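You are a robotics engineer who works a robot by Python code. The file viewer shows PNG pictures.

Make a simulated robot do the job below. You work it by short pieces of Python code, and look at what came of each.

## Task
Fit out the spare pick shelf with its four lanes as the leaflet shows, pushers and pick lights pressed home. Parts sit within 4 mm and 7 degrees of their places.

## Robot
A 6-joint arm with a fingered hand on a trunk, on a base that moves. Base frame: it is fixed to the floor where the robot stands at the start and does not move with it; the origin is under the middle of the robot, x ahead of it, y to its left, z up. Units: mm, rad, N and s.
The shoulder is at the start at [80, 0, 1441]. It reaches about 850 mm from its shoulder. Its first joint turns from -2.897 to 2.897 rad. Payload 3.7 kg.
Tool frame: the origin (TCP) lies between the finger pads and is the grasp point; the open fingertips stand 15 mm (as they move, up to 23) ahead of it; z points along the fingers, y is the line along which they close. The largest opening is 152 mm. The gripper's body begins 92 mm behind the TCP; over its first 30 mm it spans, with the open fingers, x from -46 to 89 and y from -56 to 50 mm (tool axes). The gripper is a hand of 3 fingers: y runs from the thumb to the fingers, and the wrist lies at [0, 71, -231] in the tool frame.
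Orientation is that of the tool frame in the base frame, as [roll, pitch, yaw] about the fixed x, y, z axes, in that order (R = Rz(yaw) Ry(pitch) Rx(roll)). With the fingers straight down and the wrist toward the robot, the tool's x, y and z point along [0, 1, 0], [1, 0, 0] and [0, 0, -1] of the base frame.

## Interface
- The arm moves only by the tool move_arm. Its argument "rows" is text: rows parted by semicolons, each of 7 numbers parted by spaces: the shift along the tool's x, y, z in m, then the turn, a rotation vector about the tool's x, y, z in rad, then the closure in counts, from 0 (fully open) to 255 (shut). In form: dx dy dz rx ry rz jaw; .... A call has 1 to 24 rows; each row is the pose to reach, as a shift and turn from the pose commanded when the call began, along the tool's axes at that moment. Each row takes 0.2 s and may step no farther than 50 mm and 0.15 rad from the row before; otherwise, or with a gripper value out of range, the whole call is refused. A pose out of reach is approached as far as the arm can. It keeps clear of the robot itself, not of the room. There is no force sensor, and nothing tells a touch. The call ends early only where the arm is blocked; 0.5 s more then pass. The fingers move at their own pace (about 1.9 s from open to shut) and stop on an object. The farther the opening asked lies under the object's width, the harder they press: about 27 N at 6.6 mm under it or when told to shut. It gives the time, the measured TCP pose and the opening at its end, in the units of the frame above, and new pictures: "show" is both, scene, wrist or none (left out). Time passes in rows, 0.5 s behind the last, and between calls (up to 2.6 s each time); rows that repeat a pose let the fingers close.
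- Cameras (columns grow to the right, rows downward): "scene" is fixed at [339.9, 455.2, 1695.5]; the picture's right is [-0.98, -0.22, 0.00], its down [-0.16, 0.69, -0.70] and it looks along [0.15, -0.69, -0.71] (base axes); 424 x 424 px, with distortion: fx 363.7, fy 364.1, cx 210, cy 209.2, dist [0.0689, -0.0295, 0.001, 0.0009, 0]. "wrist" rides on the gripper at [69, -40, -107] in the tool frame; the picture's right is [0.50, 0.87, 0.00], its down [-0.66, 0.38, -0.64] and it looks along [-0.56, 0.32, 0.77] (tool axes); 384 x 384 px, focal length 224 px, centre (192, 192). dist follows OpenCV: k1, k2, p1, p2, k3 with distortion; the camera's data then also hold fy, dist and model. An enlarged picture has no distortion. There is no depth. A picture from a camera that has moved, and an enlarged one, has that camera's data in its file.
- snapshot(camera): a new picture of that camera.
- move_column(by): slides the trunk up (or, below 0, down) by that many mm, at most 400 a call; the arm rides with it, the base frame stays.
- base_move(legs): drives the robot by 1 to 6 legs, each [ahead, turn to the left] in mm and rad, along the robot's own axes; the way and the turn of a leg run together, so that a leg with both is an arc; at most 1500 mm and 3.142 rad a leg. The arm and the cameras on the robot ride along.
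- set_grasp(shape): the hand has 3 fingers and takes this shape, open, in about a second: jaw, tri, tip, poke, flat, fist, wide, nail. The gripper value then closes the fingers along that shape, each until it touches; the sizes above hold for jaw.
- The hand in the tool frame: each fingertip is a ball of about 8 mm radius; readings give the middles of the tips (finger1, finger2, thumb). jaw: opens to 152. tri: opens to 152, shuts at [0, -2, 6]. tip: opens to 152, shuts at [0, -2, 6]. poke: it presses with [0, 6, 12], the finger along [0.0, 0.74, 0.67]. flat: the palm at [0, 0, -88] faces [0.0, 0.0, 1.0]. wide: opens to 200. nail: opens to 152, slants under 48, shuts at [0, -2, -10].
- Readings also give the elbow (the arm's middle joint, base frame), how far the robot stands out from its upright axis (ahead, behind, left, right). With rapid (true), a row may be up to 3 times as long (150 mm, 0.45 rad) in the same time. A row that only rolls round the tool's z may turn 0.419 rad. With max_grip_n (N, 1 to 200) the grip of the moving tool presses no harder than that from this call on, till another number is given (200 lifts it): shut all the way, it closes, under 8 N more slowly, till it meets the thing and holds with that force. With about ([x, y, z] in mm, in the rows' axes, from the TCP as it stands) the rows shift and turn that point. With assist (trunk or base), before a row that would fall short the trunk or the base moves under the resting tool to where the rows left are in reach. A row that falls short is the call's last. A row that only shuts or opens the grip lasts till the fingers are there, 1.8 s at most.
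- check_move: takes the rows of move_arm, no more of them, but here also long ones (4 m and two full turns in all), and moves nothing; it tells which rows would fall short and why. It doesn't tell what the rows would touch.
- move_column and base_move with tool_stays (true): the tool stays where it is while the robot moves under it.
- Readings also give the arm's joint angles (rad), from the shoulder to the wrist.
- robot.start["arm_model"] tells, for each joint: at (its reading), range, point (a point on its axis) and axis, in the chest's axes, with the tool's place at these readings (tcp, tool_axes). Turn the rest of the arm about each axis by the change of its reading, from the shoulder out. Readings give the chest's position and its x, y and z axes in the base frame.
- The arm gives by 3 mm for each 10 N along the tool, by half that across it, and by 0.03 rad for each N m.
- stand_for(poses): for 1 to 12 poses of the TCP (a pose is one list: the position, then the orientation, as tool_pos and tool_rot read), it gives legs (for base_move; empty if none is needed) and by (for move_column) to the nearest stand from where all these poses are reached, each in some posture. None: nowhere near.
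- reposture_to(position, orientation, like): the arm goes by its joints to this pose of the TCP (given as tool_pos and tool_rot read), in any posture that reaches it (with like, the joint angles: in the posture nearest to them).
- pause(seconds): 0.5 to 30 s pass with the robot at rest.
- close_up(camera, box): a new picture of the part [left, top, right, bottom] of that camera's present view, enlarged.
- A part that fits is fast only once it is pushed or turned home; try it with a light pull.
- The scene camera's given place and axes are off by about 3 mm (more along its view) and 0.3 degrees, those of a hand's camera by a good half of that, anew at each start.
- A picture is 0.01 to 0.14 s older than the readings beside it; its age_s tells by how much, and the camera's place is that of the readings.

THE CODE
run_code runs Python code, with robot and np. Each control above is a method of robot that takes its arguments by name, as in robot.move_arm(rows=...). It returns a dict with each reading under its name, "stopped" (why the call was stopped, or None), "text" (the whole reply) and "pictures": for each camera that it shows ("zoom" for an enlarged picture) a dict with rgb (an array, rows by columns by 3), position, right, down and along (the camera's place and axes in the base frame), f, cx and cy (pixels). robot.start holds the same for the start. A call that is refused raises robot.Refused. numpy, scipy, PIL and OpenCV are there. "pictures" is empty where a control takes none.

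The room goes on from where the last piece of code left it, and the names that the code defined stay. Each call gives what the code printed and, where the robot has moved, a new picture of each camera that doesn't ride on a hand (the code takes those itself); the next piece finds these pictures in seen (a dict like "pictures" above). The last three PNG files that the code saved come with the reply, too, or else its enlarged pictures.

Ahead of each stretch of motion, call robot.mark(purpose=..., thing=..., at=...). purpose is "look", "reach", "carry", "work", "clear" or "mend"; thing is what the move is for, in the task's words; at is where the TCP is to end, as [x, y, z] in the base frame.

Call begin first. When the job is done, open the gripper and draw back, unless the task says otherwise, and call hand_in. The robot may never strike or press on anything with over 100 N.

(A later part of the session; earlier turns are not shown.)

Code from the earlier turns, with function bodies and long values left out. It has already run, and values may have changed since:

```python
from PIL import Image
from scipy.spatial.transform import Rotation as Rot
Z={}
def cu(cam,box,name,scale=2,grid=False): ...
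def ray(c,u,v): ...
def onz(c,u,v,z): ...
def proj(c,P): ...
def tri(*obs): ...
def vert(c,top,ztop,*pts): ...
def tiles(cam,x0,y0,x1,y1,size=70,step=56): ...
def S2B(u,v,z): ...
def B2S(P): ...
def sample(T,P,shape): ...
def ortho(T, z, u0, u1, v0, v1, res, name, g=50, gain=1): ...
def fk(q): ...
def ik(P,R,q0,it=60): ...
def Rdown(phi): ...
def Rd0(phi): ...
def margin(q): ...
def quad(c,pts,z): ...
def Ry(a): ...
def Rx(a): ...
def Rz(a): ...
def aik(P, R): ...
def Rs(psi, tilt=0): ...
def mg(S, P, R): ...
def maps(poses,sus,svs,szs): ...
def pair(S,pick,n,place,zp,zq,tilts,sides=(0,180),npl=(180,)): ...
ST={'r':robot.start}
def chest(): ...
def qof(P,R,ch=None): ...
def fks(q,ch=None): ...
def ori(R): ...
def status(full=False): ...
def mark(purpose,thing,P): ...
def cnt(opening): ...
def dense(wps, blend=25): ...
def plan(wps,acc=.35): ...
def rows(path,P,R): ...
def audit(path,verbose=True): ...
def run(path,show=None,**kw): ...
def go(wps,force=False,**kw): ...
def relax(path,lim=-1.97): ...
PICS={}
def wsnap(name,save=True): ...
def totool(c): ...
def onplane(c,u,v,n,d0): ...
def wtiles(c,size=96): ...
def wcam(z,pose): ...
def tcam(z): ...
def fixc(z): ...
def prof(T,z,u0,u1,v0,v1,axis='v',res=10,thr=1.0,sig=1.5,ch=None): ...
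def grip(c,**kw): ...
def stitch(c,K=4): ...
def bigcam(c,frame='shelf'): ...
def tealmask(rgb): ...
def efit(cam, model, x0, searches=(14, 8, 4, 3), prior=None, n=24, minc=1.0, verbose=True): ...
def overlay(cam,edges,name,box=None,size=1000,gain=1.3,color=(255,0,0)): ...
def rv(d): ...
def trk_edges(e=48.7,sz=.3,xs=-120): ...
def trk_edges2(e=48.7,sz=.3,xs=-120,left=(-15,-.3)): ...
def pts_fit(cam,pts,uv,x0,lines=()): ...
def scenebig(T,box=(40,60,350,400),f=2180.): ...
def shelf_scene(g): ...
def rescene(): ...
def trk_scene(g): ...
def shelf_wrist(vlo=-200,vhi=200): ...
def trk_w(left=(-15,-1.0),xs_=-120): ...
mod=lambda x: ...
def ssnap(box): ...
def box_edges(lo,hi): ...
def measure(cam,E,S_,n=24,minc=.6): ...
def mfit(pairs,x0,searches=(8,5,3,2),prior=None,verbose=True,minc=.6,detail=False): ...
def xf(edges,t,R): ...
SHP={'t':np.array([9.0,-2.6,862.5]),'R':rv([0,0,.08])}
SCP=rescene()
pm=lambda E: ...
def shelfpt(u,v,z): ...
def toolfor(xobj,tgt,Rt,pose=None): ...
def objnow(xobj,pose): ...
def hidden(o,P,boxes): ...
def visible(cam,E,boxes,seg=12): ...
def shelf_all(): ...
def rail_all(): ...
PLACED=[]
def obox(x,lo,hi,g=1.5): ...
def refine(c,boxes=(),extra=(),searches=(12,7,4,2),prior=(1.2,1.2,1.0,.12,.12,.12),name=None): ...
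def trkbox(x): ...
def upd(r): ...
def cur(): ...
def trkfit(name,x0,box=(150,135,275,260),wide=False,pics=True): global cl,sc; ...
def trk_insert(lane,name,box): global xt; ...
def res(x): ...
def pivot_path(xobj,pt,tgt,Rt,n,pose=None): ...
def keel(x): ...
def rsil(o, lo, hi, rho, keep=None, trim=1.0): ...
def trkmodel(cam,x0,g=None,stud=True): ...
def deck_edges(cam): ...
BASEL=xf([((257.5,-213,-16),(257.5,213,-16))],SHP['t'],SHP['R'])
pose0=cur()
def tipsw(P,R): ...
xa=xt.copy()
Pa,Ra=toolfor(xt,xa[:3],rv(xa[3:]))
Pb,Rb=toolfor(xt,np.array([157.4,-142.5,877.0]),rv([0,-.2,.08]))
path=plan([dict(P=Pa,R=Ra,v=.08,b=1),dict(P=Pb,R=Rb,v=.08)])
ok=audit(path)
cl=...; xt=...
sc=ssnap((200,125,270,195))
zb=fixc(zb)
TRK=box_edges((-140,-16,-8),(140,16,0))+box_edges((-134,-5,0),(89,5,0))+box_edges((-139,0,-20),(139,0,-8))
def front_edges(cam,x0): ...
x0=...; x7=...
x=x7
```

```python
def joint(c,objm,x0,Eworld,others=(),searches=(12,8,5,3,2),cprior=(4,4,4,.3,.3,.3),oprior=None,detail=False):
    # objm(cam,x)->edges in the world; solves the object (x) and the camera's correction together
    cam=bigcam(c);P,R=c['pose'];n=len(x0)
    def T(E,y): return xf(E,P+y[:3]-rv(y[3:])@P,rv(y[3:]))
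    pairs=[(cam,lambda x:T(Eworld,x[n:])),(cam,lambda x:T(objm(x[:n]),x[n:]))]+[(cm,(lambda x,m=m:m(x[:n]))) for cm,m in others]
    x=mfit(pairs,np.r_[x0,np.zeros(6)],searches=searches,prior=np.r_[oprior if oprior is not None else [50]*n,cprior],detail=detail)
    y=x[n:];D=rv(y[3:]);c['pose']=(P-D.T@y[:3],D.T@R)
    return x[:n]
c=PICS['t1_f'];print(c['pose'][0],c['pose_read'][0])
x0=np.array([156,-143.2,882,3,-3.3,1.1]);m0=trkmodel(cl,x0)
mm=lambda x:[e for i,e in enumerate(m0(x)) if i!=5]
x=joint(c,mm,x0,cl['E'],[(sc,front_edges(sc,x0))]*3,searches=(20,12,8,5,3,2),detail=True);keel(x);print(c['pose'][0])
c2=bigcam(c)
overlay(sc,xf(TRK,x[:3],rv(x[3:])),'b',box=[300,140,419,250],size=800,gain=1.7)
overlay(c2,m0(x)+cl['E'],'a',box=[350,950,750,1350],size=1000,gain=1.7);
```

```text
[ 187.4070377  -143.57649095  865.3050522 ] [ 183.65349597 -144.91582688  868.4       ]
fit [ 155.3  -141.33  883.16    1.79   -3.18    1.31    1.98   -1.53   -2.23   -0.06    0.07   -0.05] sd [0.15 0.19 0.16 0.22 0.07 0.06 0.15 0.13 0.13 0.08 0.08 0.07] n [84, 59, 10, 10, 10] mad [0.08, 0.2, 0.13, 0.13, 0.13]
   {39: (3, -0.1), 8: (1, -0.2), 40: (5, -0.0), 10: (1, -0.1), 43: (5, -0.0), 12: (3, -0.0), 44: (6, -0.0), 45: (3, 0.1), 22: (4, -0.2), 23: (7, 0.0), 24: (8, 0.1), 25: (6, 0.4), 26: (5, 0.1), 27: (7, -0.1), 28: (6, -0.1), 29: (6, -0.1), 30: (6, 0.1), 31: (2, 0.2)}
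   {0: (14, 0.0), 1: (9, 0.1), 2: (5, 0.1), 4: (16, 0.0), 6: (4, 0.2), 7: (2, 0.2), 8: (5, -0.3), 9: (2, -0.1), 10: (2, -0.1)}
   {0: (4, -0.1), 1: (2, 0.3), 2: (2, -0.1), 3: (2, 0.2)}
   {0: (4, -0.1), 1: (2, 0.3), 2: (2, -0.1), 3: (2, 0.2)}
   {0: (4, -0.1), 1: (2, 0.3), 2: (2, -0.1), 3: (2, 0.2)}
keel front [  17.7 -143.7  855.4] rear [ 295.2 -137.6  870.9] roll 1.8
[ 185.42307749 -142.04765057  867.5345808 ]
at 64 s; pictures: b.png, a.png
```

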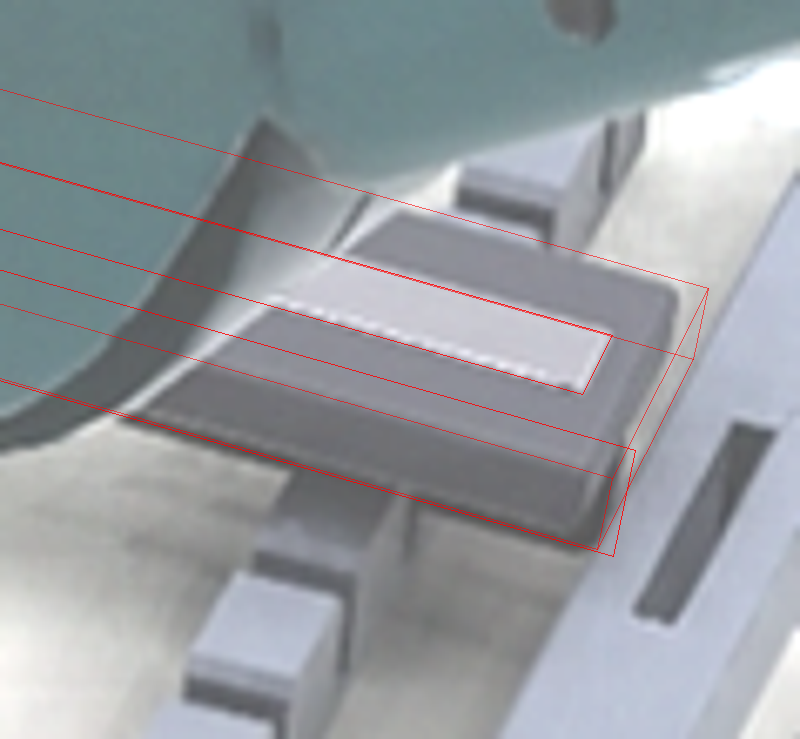

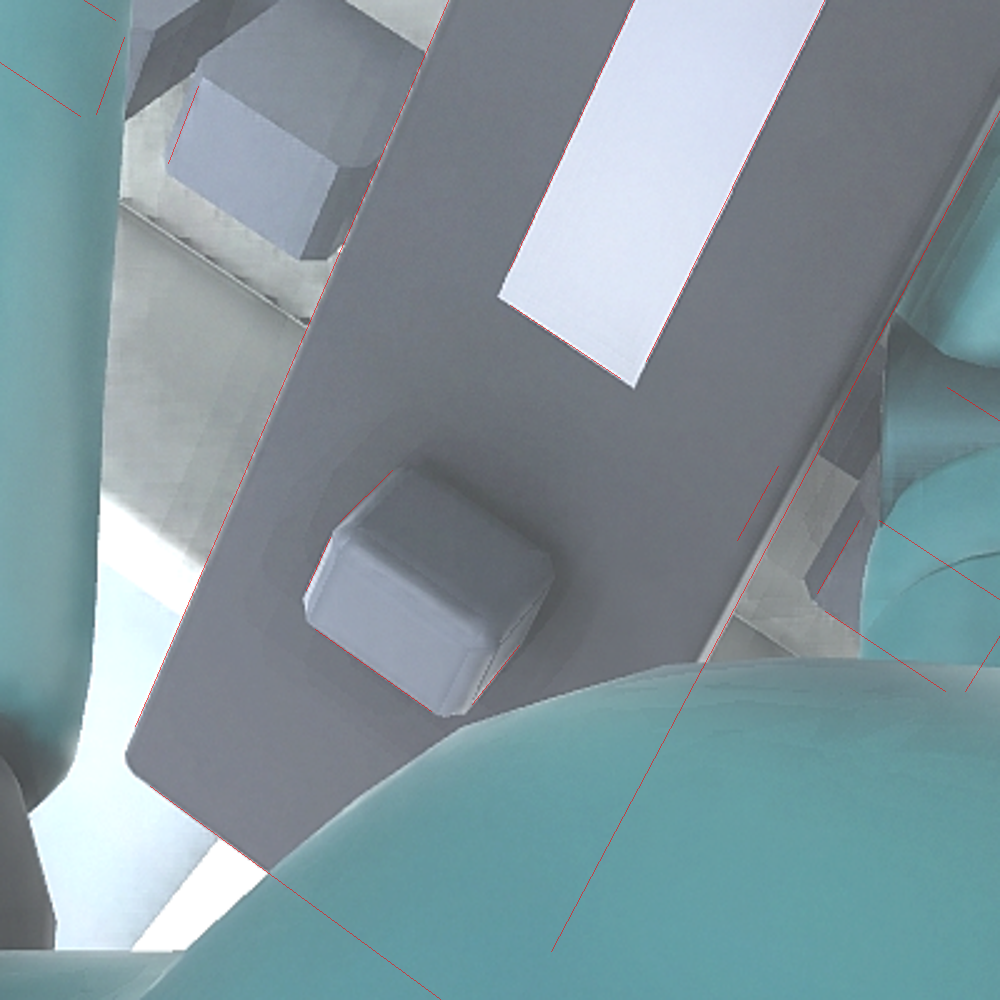

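```python
xt=x;ST['pose']=c['pose'];pose0=cur();P,R=pose0
a=xt[:3]+rv(xt[3:])@[18,0,-10];D=Ry(np.radians(-10))
print(a,ori(D@R))
Pn=a+np.array([1.2,-2.1,-3.6])+D@(P-a);print(tipsw(P,R),tipsw(Pn,D@R),sep='\n')
path=plan([dict(P=Pn,R=D@R,v=.3)]);print(audit(path))
```

```text
[ 173.81975014 -140.61498202  874.18032518] psi 80.90 rx 25.92 tilt -2.32
[[ 167.9 -132.9  861.8]
 [ 196.8 -140.2  858.1]
 [ 183.6 -162.   870. ]]
[[ 171.3 -135.   857.4]
 [ 200.5 -142.3  858.7]
 [ 185.3 -164.1  868.2]]
rows 6 min margin 0.54 at 0 elbow min 0.71 max dq 0.07 zmin 866 end q [-0.93  0.6   0.    0.97 -1.15 -1.44 -1.67]
True
at 64 s; pictures: none, as the robot has not moved
```

```python
Pn=Pn+[0,0,.8]
go([dict(P=Pn,R=D@R,v=.3)])
def t1fit(name,x0):
    global sc,cl
    c=wsnap(name,False);stitch(c);sc=ssnap((200,125,270,195));c['pose_read']=c['pose']
    c['pose']=(c['pose'][0]+[1.5,2.5,-.8],c['pose'][1]);cam=bigcam(c)
    E=visible(cam,xf(shelf_all(),SHP['t'],SHP['R'])+deck_edges(cam)+BASEL,[obox(x0,(-140,-16,-14),(140,16,1),1)]+PLACED)
    m0=trkmodel(cam,x0);mm=lambda x:[e for i,e in enumerate(m0(x)) if i!=5]
    x0=mfit([(cam,mm)],x0,searches=(36,24,12),prior=[1,2,1,1,1,1])
    x=joint(c,mm,x0,E,[(sc,front_edges(sc,x0))]*3,searches=(16,12,8,5,3,2));keel(x);ST['pose']=c['pose'];cl=bigcam(c)
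    overlay(sc,xf(TRK,x[:3],rv(x[3:])),'b',box=[200,60,419,280],size=800,gain=1.6)
    overlay(cl,m0(x)+E,'a',box=[250,700,950,1350],size=1100,gain=1.5);print(tipsw(*cur()))
    return x
xt=t1fit('t1_g',np.array([156.3,-142.8,880.3,1.8,-1.8,.4]))
```

```text
rows 6 min margin 0.54 at 0 elbow min 0.71 max dq 0.07 zmin 867 end q [-0.93  0.6   0.    0.98 -1.15 -1.44 -1.68]
t 65.2 stopped None | P [ 185.2 -145.2  867.1] psi 81.32 rx 26.34 tilt -3.52 | open 22.0 q [-0.93, 0.611, 0.0, 0.955, -1.155, -1.445, -1.684]
   S [-235.  177. 1338.] h -72.7 tips [[15.2, 8.9, 5.4], [-12.6, 7.4, 3.6], [-1.2, -19.0, 6.8]]
fit [ 154.7  -141.64  881.57   -0.57   -1.81   -0.63] sd [0.6  0.08 0.31 0.37 0.16 0.05] n [71] mad [1.27]
fit [ 152.   -144.06  876.15   -4.18   -4.18   -0.18    1.2     1.24    0.1     0.05   -0.2     0.09] sd [0.26 0.26 0.28 0.5  0.11 0.08 0.18 0.19 0.14 0.08 0.1  0.09] n [109, 43, 2, 2, 2] mad [0.07, 0.33, 0.1, 0.1, 0.1]
keel front [  14.8 -145.4  846.1] rear [ 292.1 -145.6  866.4] roll -4.2
[[ 171.1 -135.7  858.3]
 [ 198.4 -141.2  858.9]
 [ 183.2 -163.9  868.5]]
at 65 s; pictures: scene, b.png, a.png
```

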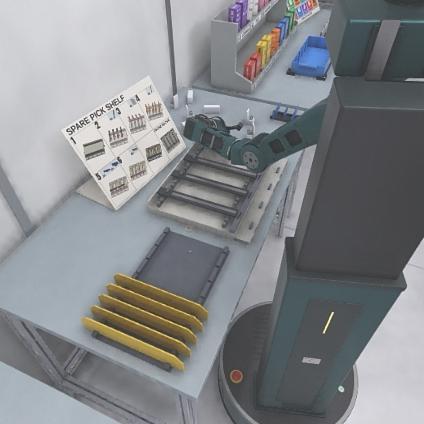

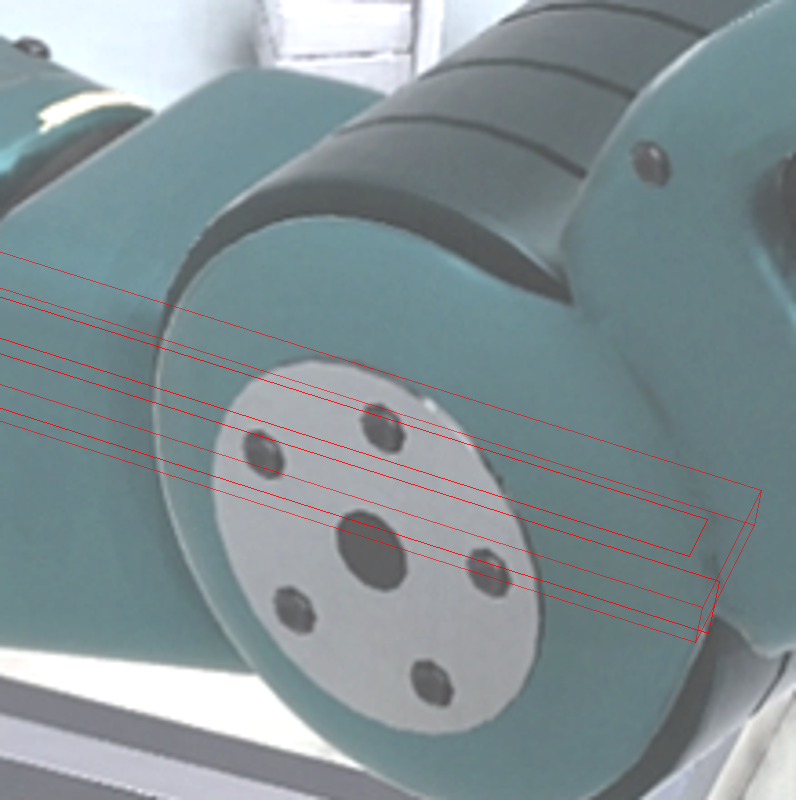

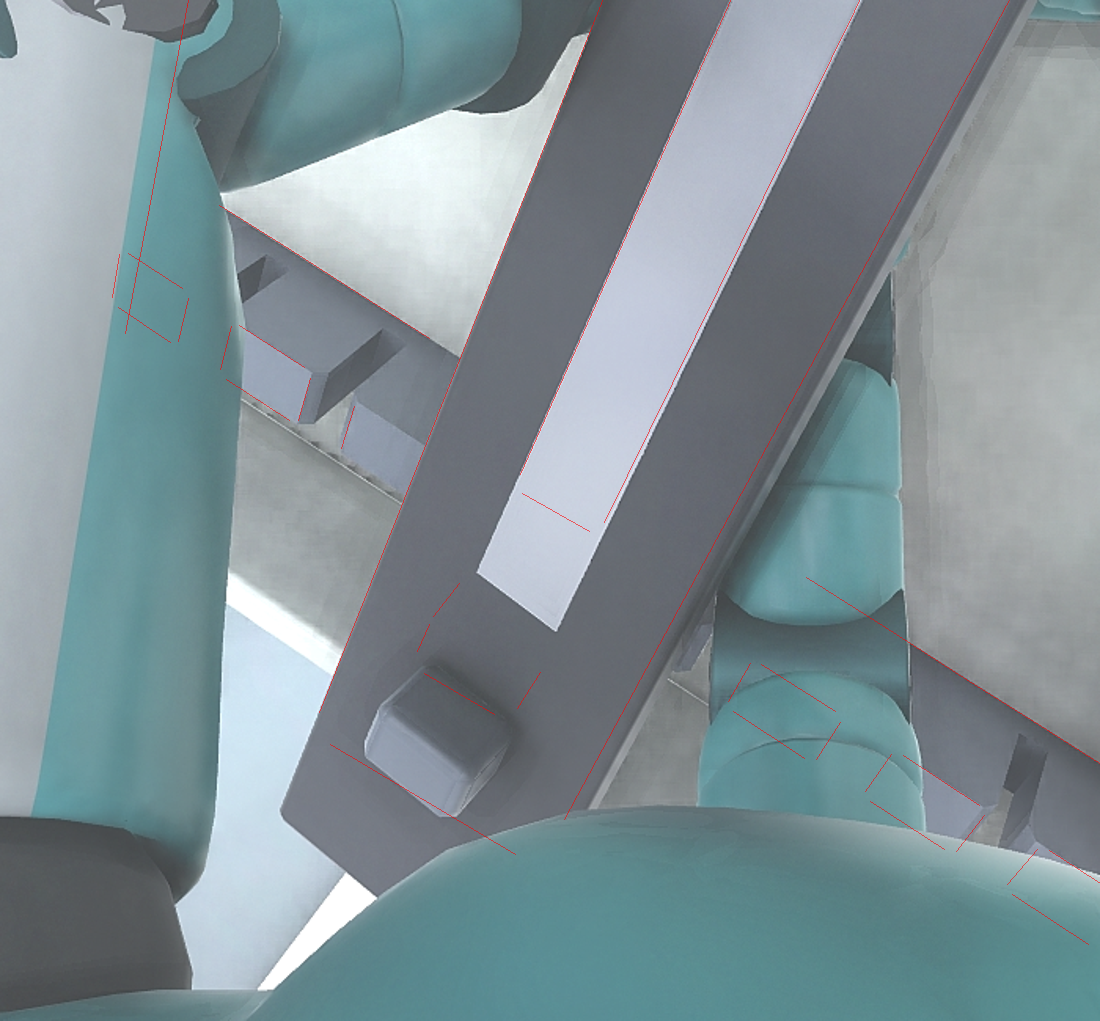

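```python
c=PICS['t1_g'];cl=bigcam(c)
Image.fromarray(cl['rgb']).resize((1024,1024)).save('b.png')
k=700/1100;f_=lambda x,y:(250+x*k,700+y*k)
x1=pts_fit(cl,[(89,-5,.2),(89,5,.2),(139.4,-15.4,-.6)],[f_(477,572),f_(557,632),f_(281,815)],[156,-143,883,2,-4,.4],[((-50,y,z),(50,y,z),f_(*q)) for y,z,q in [(-5,.2,(729,0)),(5,.2,(862,0)),(-16,-2,(603,0)),(16,-2,(1037,0)),(16,-2,(598,808))]])
m0=trkmodel(cl,x1);mm=lambda x:[e for i,e in enumerate(m0(x)) if i!=5]
xt=mfit([(cl,mm)],x1,searches=(8,5,3,2),detail=True);keel(xt)
overlay(cl,m0(xt),'a',box=[250,0,1300,1350],size=1100,gain=1.5);
```

```text
pnp [ 152.29 -141.94  886.52    6.23   -4.96    0.68] 1.3
fit [ 155.27 -142.63  883.41    4.49   -5.54    0.61] sd [0.3  0.06 0.26 0.28 0.07 0.03] n [60] mad [0.11]
   {0: (15, -0.1), 1: (7, 0.2), 2: (5, -0.0), 4: (14, 0.0), 6: (6, -0.0), 7: (2, -0.0), 8: (5, -0.1), 9: (3, -0.1), 10: (3, -0.1)}
keel front [  18.8 -142.   850.1] rear [ 295.5 -140.1  877. ] roll 4.5
at 65 s; pictures: b.png, a.png
```

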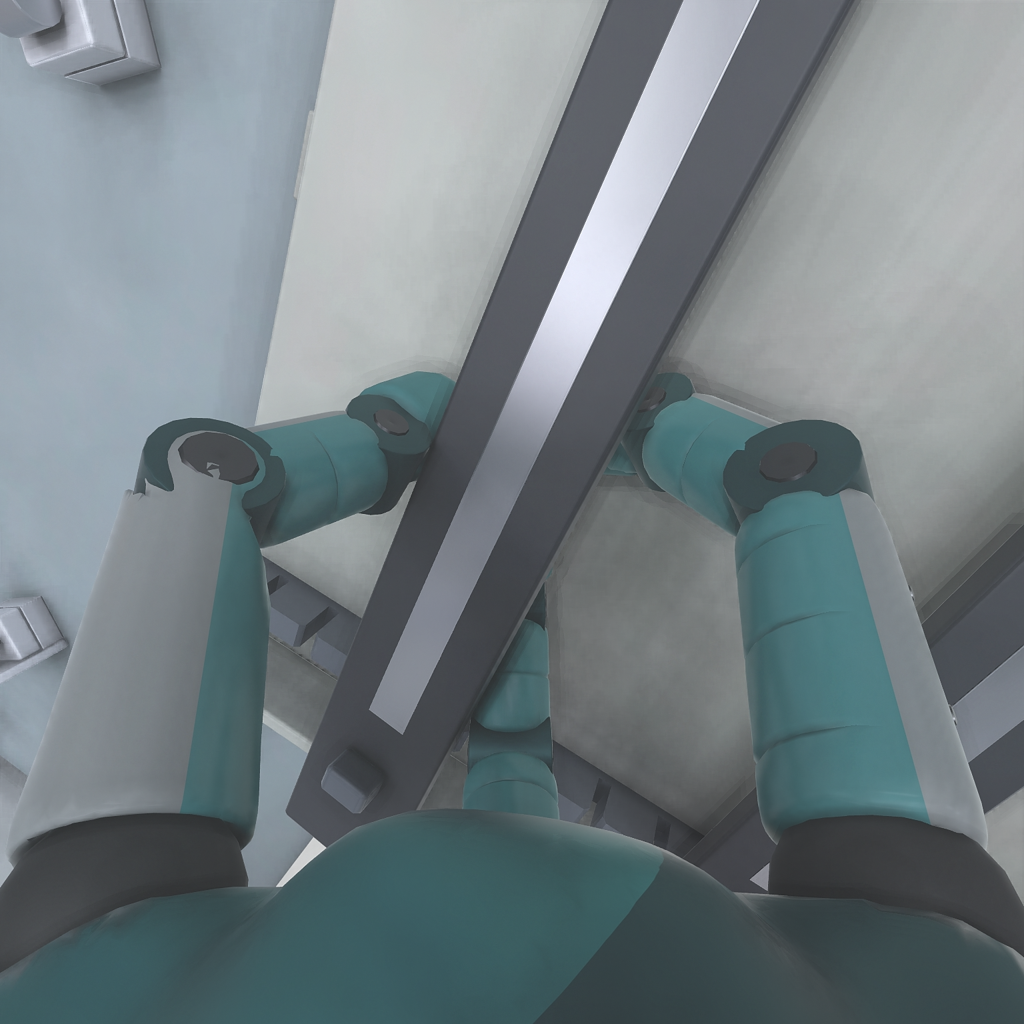

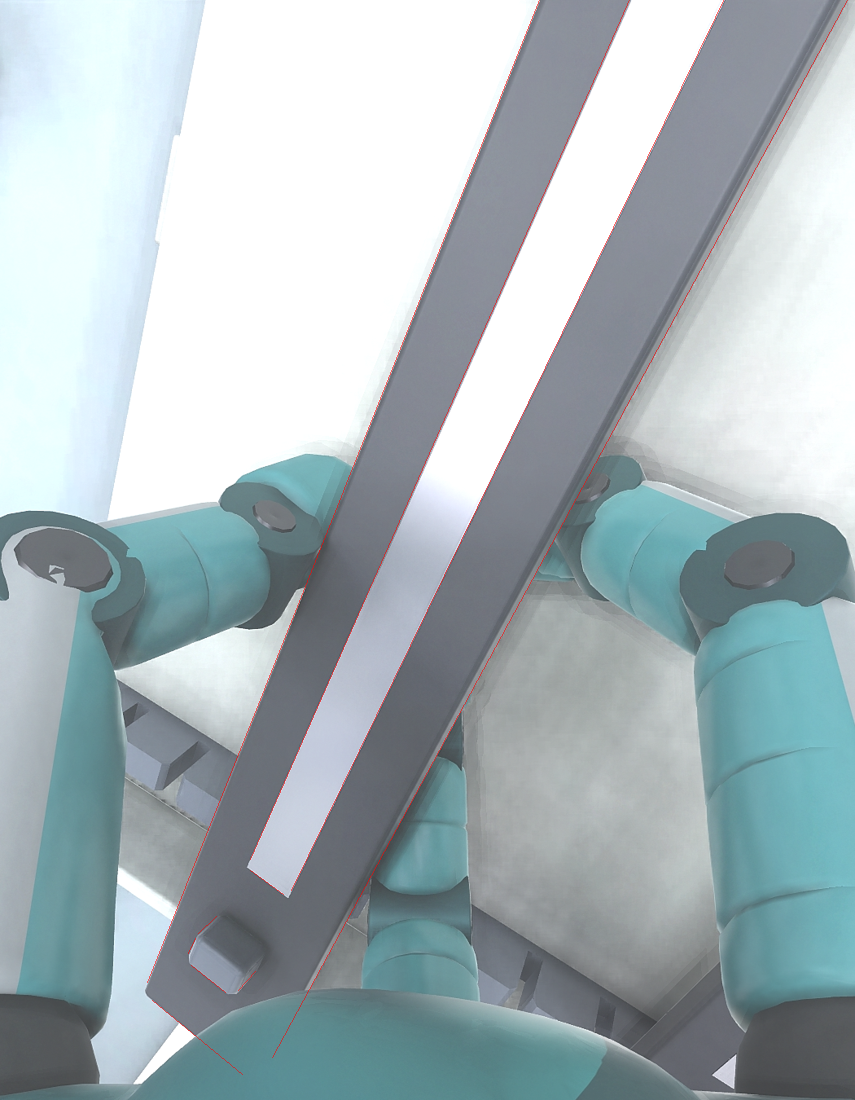

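```python
ST['pose']=c['pose'];P,R=cur();F0=tipsw(P,R)[:2].mean(0);F1=np.array([184,-116.5,860.5])
R1=Rx(np.radians(-4))@Rs(89);r_=Rot.from_matrix(R1@R.T).as_rotvec();path=[]
for s,sr,rr,op in zip((.1,.3,.55,.8,.95,1),(.2,.45,.7,.88,.97,1),(24,31,35,38,40,40),(44,50,56,61,65,65)):
    Rk=Rot.from_rotvec(r_*sr).as_matrix()@R
    path.append((F0+(F1-F0)*s-Rk@[0,rr/2,5.5],Rk,cnt(op)))
    print(path[-1][0].round(1),ori(Rk),(path[-1][0]+Rk@[0,-rr,6]).round(1))
ok=audit(path);print(ok)
if ok:
    run(path);status()
    c=wsnap('t1_h');stitch(c);cu('scene',[180,120,290,230],'b',2)
```

```text
[ 183.8 -145.3  868.4] psi 82.81 rx 21.90 tilt -3.20 [ 180.4 -169.6  871.8]
[ 183.5 -145.2  868.8] psi 84.69 rx 16.27 tilt -2.38 [ 180.4 -176.4  871.7]
[ 183.5 -142.5  868.3] psi 86.60 rx 10.67 tilt -1.37 [ 181.3 -178.   868.9]
[ 183.6 -139.1  867.8] psi 88.02 rx 6.66 tilt -0.54 [ 182.2 -177.5  866.2]
[ 183.6 -137.1  867.5] psi 88.75 rx 4.66 tilt -0.09 [ 182.7 -177.4  864.8]
[ 183.7 -136.1  867.4] psi 89.00 rx 4.00 tilt 0.07 [ 183.  -176.4  864.2]
rows 6 min margin 0.58 at 0 elbow min 1.04 max dq 0.12 zmin 867 end q [-0.77  0.57  0.    1.22 -0.67 -1.41 -2.07]
True
t 66.8 stopped None | P [ 185.2 -139.5  866.7] psi 89.26 rx 3.87 tilt 0.57 | open 72.7 q [-0.766, 0.565, 0.0, 1.227, -0.665, -1.403, -2.077]
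   S [-234.  177. 1337.] h -72.7 tips [[42.2, 24.2, 4.5], [-43.9, 24.7, 4.6], [0.0, -39.7, 5.8]]
at 67 s; pictures: scene, w.png, b.png
```

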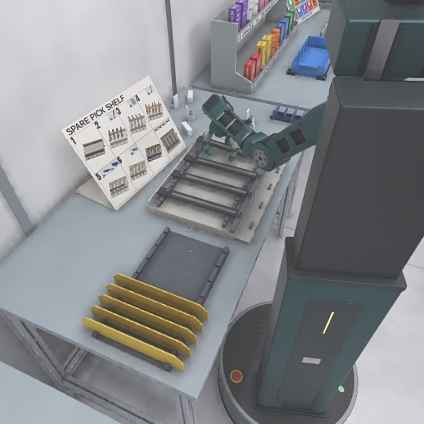

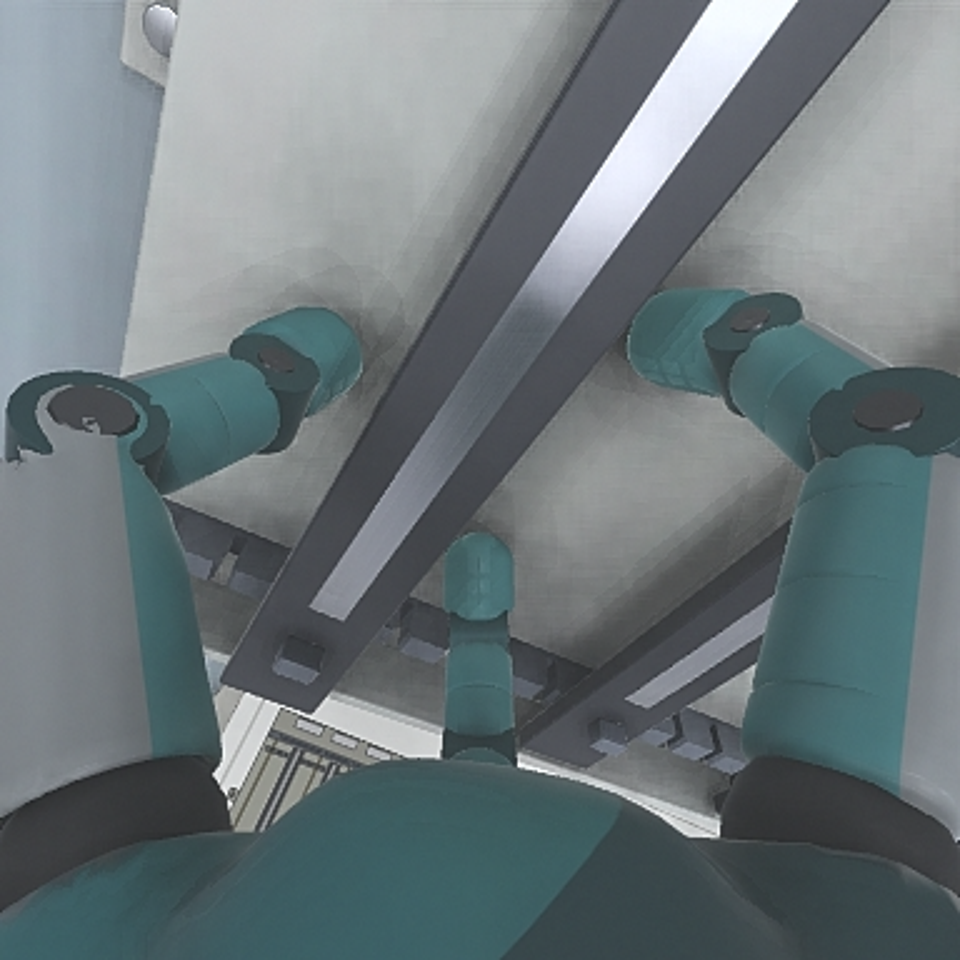

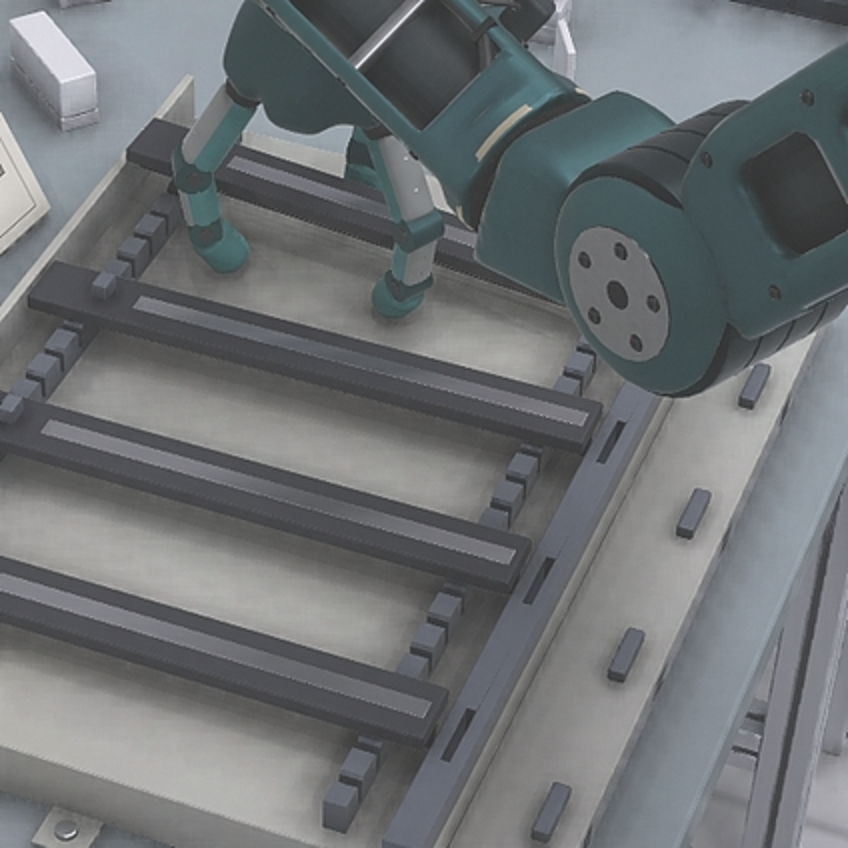

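```python
def t1fit(name,x0,pts=None):
    global sc,cl
    c=PICS[name];sc=ssnap((170,105,295,230));c['pose']=c.get('pose_read',c['pose'])
    cl=refine(c,[obox(x0,(-140,-16,-14),(140,16,1),3)],extra=deck_edges(bigcam(c))+BASEL,searches=(20,12,7,4,2),prior=(2,2,2,.15,.15,.15));ST['pose']=c['pose']
    if pts is not None: x0=pts_fit(cl,[(89,-5,.2),(89,5,.2),(139.4,-15.4,-.6),(139.4,15.4,-.6)],pts[:4],x0,[((-50,y,.2),(50,y,.2),q) for y,q in zip((-5,5),pts[4:])])
    x=mfit([(cl,trkmodel(cl,x0)),(sc,trkmodel(sc,x0,stud=False))],x0,searches=(12,8,5,3,2),detail=True);keel(x)
    overlay(sc,xf(TRK,x[:3],rv(x[3:])),'b',size=1100,gain=1.4)
    overlay(cl,trkmodel(cl,x)(x)+cl['E'],'a',box=[250,700,1150,1250],size=1200,gain=1.5);print(tipsw(*cur()))
    return x
xt=t1fit('t1_h',np.array([156,-142,877,0,-3,0]),np.array([(308,606),(343,622),(221,684),(313,714),(712,0),(800,0)])*1.6)
```

```text
fit [ 1.15 -1.1   0.16 -0.02  0.08  0.04] sd [0.09 0.11 0.18 0.04 0.1  0.05] n [142] mad [0.03]
pnp [ 156.51 -147.56  876.76   -0.59   -2.78   -2.31] 3.1
fit [ 155.68 -147.67  876.87   -0.18   -3.03   -2.45] sd [0.15 0.03 0.09 0.19 0.05 0.02] n [66, 30] mad [0.13, 0.13]
   {0: (9, -0.1), 1: (13, -0.0), 2: (4, 0.1), 4: (4, -0.1), 5: (14, 0.1), 7: (12, -0.0), 8: (2, 0.1), 9: (4, 0.1), 10: (2, -0.0), 11: (2, -0.0)}
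   {0: (11, -0.1), 1: (10, 0.2), 4: (7, 0.1), 5: (2, -0.1)}
keel front [  18.1 -141.8  849.5] rear [ 295.4 -153.7  864.3] roll -0.1
[[ 142.2 -114.   859.9]
 [ 228.3 -114.7  860.8]
 [ 183.5 -178.4  863.4]]
at 67 s; pictures: b.png, a.png
```

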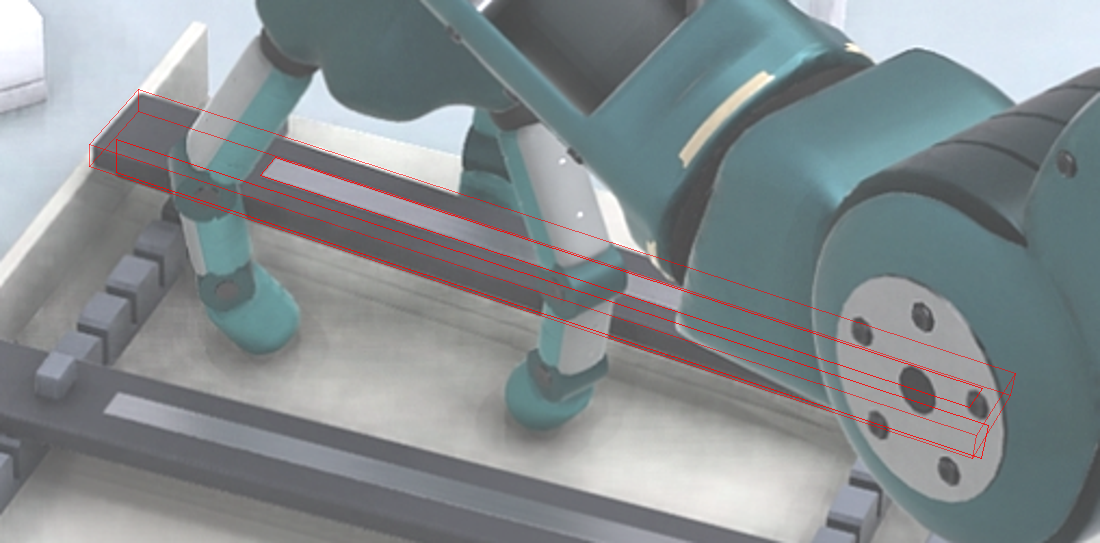

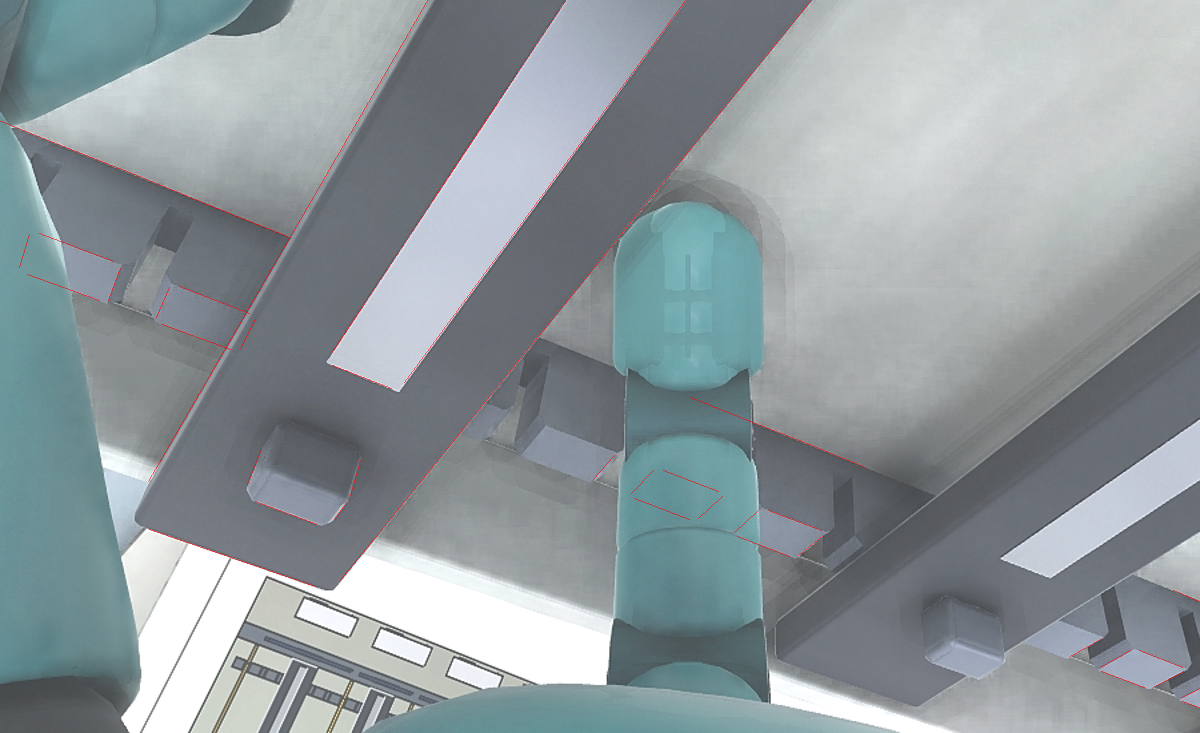

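```python
P,R=cur()
mark('mend','track',P+[0,12.4,10.5])
go([dict(P=P+[0,2,10.5],R=R,v=.2,b=2),dict(P=P+[0,12.4,10.5],v=.045)])
c=wsnap('t1_i',False);stitch(c)
xt=t1fit('t1_i',np.array([156,-142.5,871,0,0,0]))
```

```text
rows 7 min margin 0.55 at 6 elbow min 1.25 max dq 0.02 zmin 873 end q [-0.79  0.55  0.    1.3  -0.67 -1.46 -2.09]
t 68.6 stopped None | P [ 182.7 -125.9  875.2] psi 89.19 rx 3.64 tilt 0.75 | open 64.3 q [-0.787, 0.545, 0.0, 1.3, -0.661, -1.457, -2.089]
   S [-234.  176. 1337.] h -72.7 tips [[35.9, 20.8, 6.1], [-34.7, 19.7, 5.9], [0.2, -40.9, 6.2]]
fit [-0.37 -0.45  0.36 -0.09  0.08  0.06] sd [0.08 0.11 0.14 0.03 0.08 0.04] n [132] mad [0.1]
fit [ 155.85 -141.8   870.65   -0.32    0.06   -0.07] sd [0.18 0.02 0.1  0.22 0.06 0.02] n [73, 30] mad [0.27, 0.34]
   {0: (9, -0.1), 1: (11, 0.4), 2: (4, 0.2), 4: (14, -0.6), 5: (16, 0.2), 7: (12, -0.1), 8: (2, -0.2), 9: (1, 0.4), 10: (2, -0.2), 11: (2, -0.1)}
   {0: (10, 0.1), 1: (11, 0.4), 4: (8, 0.0), 5: (1, 0.2)}
keel front [  16.8 -141.7  850.8] rear [ 294.8 -142.1  850.5] roll -0.3
[[ 147.6 -104.5  866.9]
 [ 218.1 -106.6  868.2]
 [ 182.3 -166.6  871.2]]
at 69 s; pictures: scene, b.png, a.png
```

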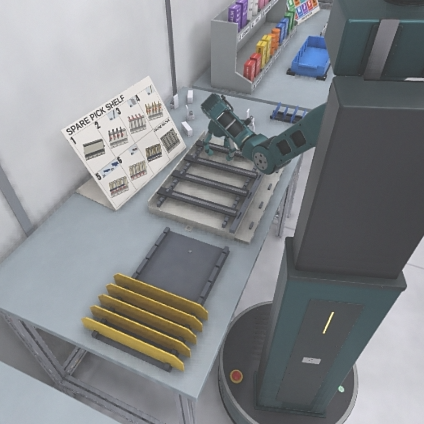

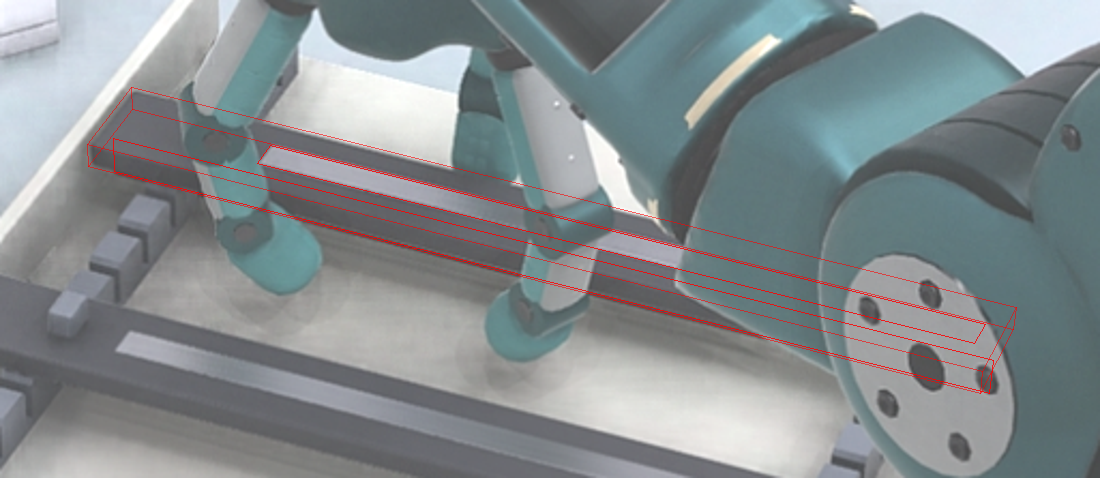

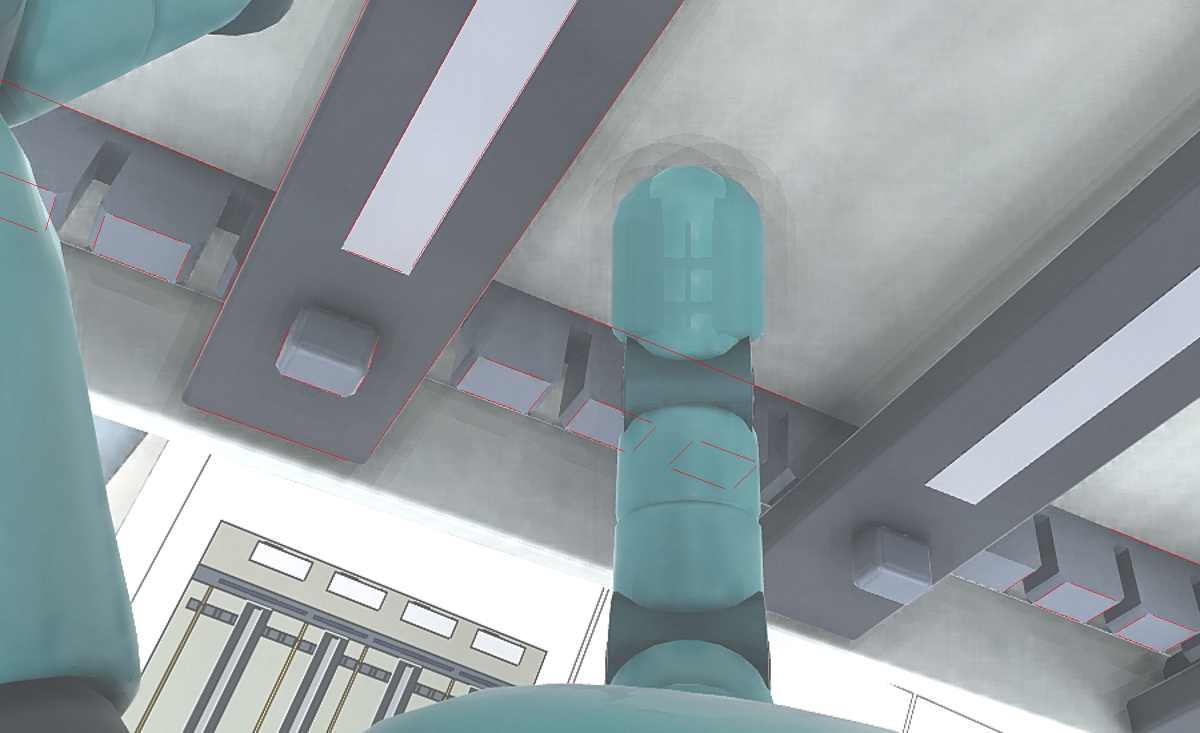

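```python
PLACED.append(trkbox([155.9,-142,871,0,0,0]))
ZT=816.7
def reg(z): z=fixc(z);z.update(SCP);return z
p1r,p2r=reg(Z['p1']),reg(Z['p2'])
def quad(c,pts,z):
    Q=np.array([onz(c,*q,z) for q in pts])[:,:2];d=np.roll(Q,-1,0)-Q
    print('ctr',Q.mean(0).round(1),'len',np.linalg.norm(d,axis=1).round(1),'dir',np.degrees(np.arctan2(d[:,1],d[:,0])).round(1))
print('L1');quad(p2r,[(672,511),(730,528),(809,424),(754,406)],ZT+31)
print('L2');quad(p1r,[(336,609),(392,595),(309,499),(256,513)],ZT+31)
print('L3');quad(p1r,[(531,331),(719,330),(717,300),(532,301)],ZT+31)
print('L4');quad(p1r,[(332,214),(387,214),(396,127),(342,127)],ZT+31)
print('P1');quad(p2r,[(231,322),(218,272)],ZT+60)
print('P2');quad(p2r,[(144,150),(168,104)],ZT+60)
print('P3');quad(p1r,[(336,346),(315,301)],ZT+60)
print('P4');quad(p1r,[(166,208),(210,173)],ZT+60)
# leaflet corners
l0=reg(dict(Z['b'])) if False else None
S0=dict(robot.start['pictures']['scene']);S0.update(SCP);S0['cx']-=.5;S0['cy']-=.5
bl,br=onz(S0,115.5,210.5,ZT),onz(S0,186.3,147.5,ZT);print('leaflet bottom',bl.round(),br.round())
d=(bl-br)/np.linalg.norm(bl-br)
for nm,px,b in (('TR',(148,75.5),br),('TL',(61,131),bl)):
    o,r_=ray(S0,*px);print(nm,(o+r_*((b-o)@d)/(r_@d)).round())
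Image.fromarray(PICS['t1_g']['big'][:400,:500]).resize((1000,800)).save('a.png')
```

```text
L1
ctr [ -47.2 -346.8] len [19.8 69.6 19.7 71. ] dir [174.4 -97.8  -9.6  82.2]
L2
ctr [ 397.2 -258.2] len [20.7 68.8 20.3 68.1] dir [-132.2  -39.4   49.8  140.3]
L3
ctr [ 364.9 -447.9] len [69.7 21.9 69.2 21.9] dir [-156.3  -65.6   23.7  113.2]
L4
ctr [ 502.6 -510.5] len [21.2 69.8 21.4 69.8] dir [-156.9  -67.4   23.   112.8]
P1
ctr [ 130.  -332.5] len [30.8 30.8] dir [-63.2 116.8]
P2
ctr [ 187.4 -427.4] len [33. 33.] dir [-85.5  94.5]
P3
ctr [ 441.1 -353.4] len [32.9 32.9] dir [-50.7 129.3]
P4
ctr [ 531.3 -420.9] len [30.4 30.4] dir [-95.4  84.6]
leaflet bottom [409. 259. 817.] [ 349. -156.  817.]
TR [ 501. -179. 1078.]
TL [ 556.  238. 1075.]
at 69 s; pictures: a.png
```

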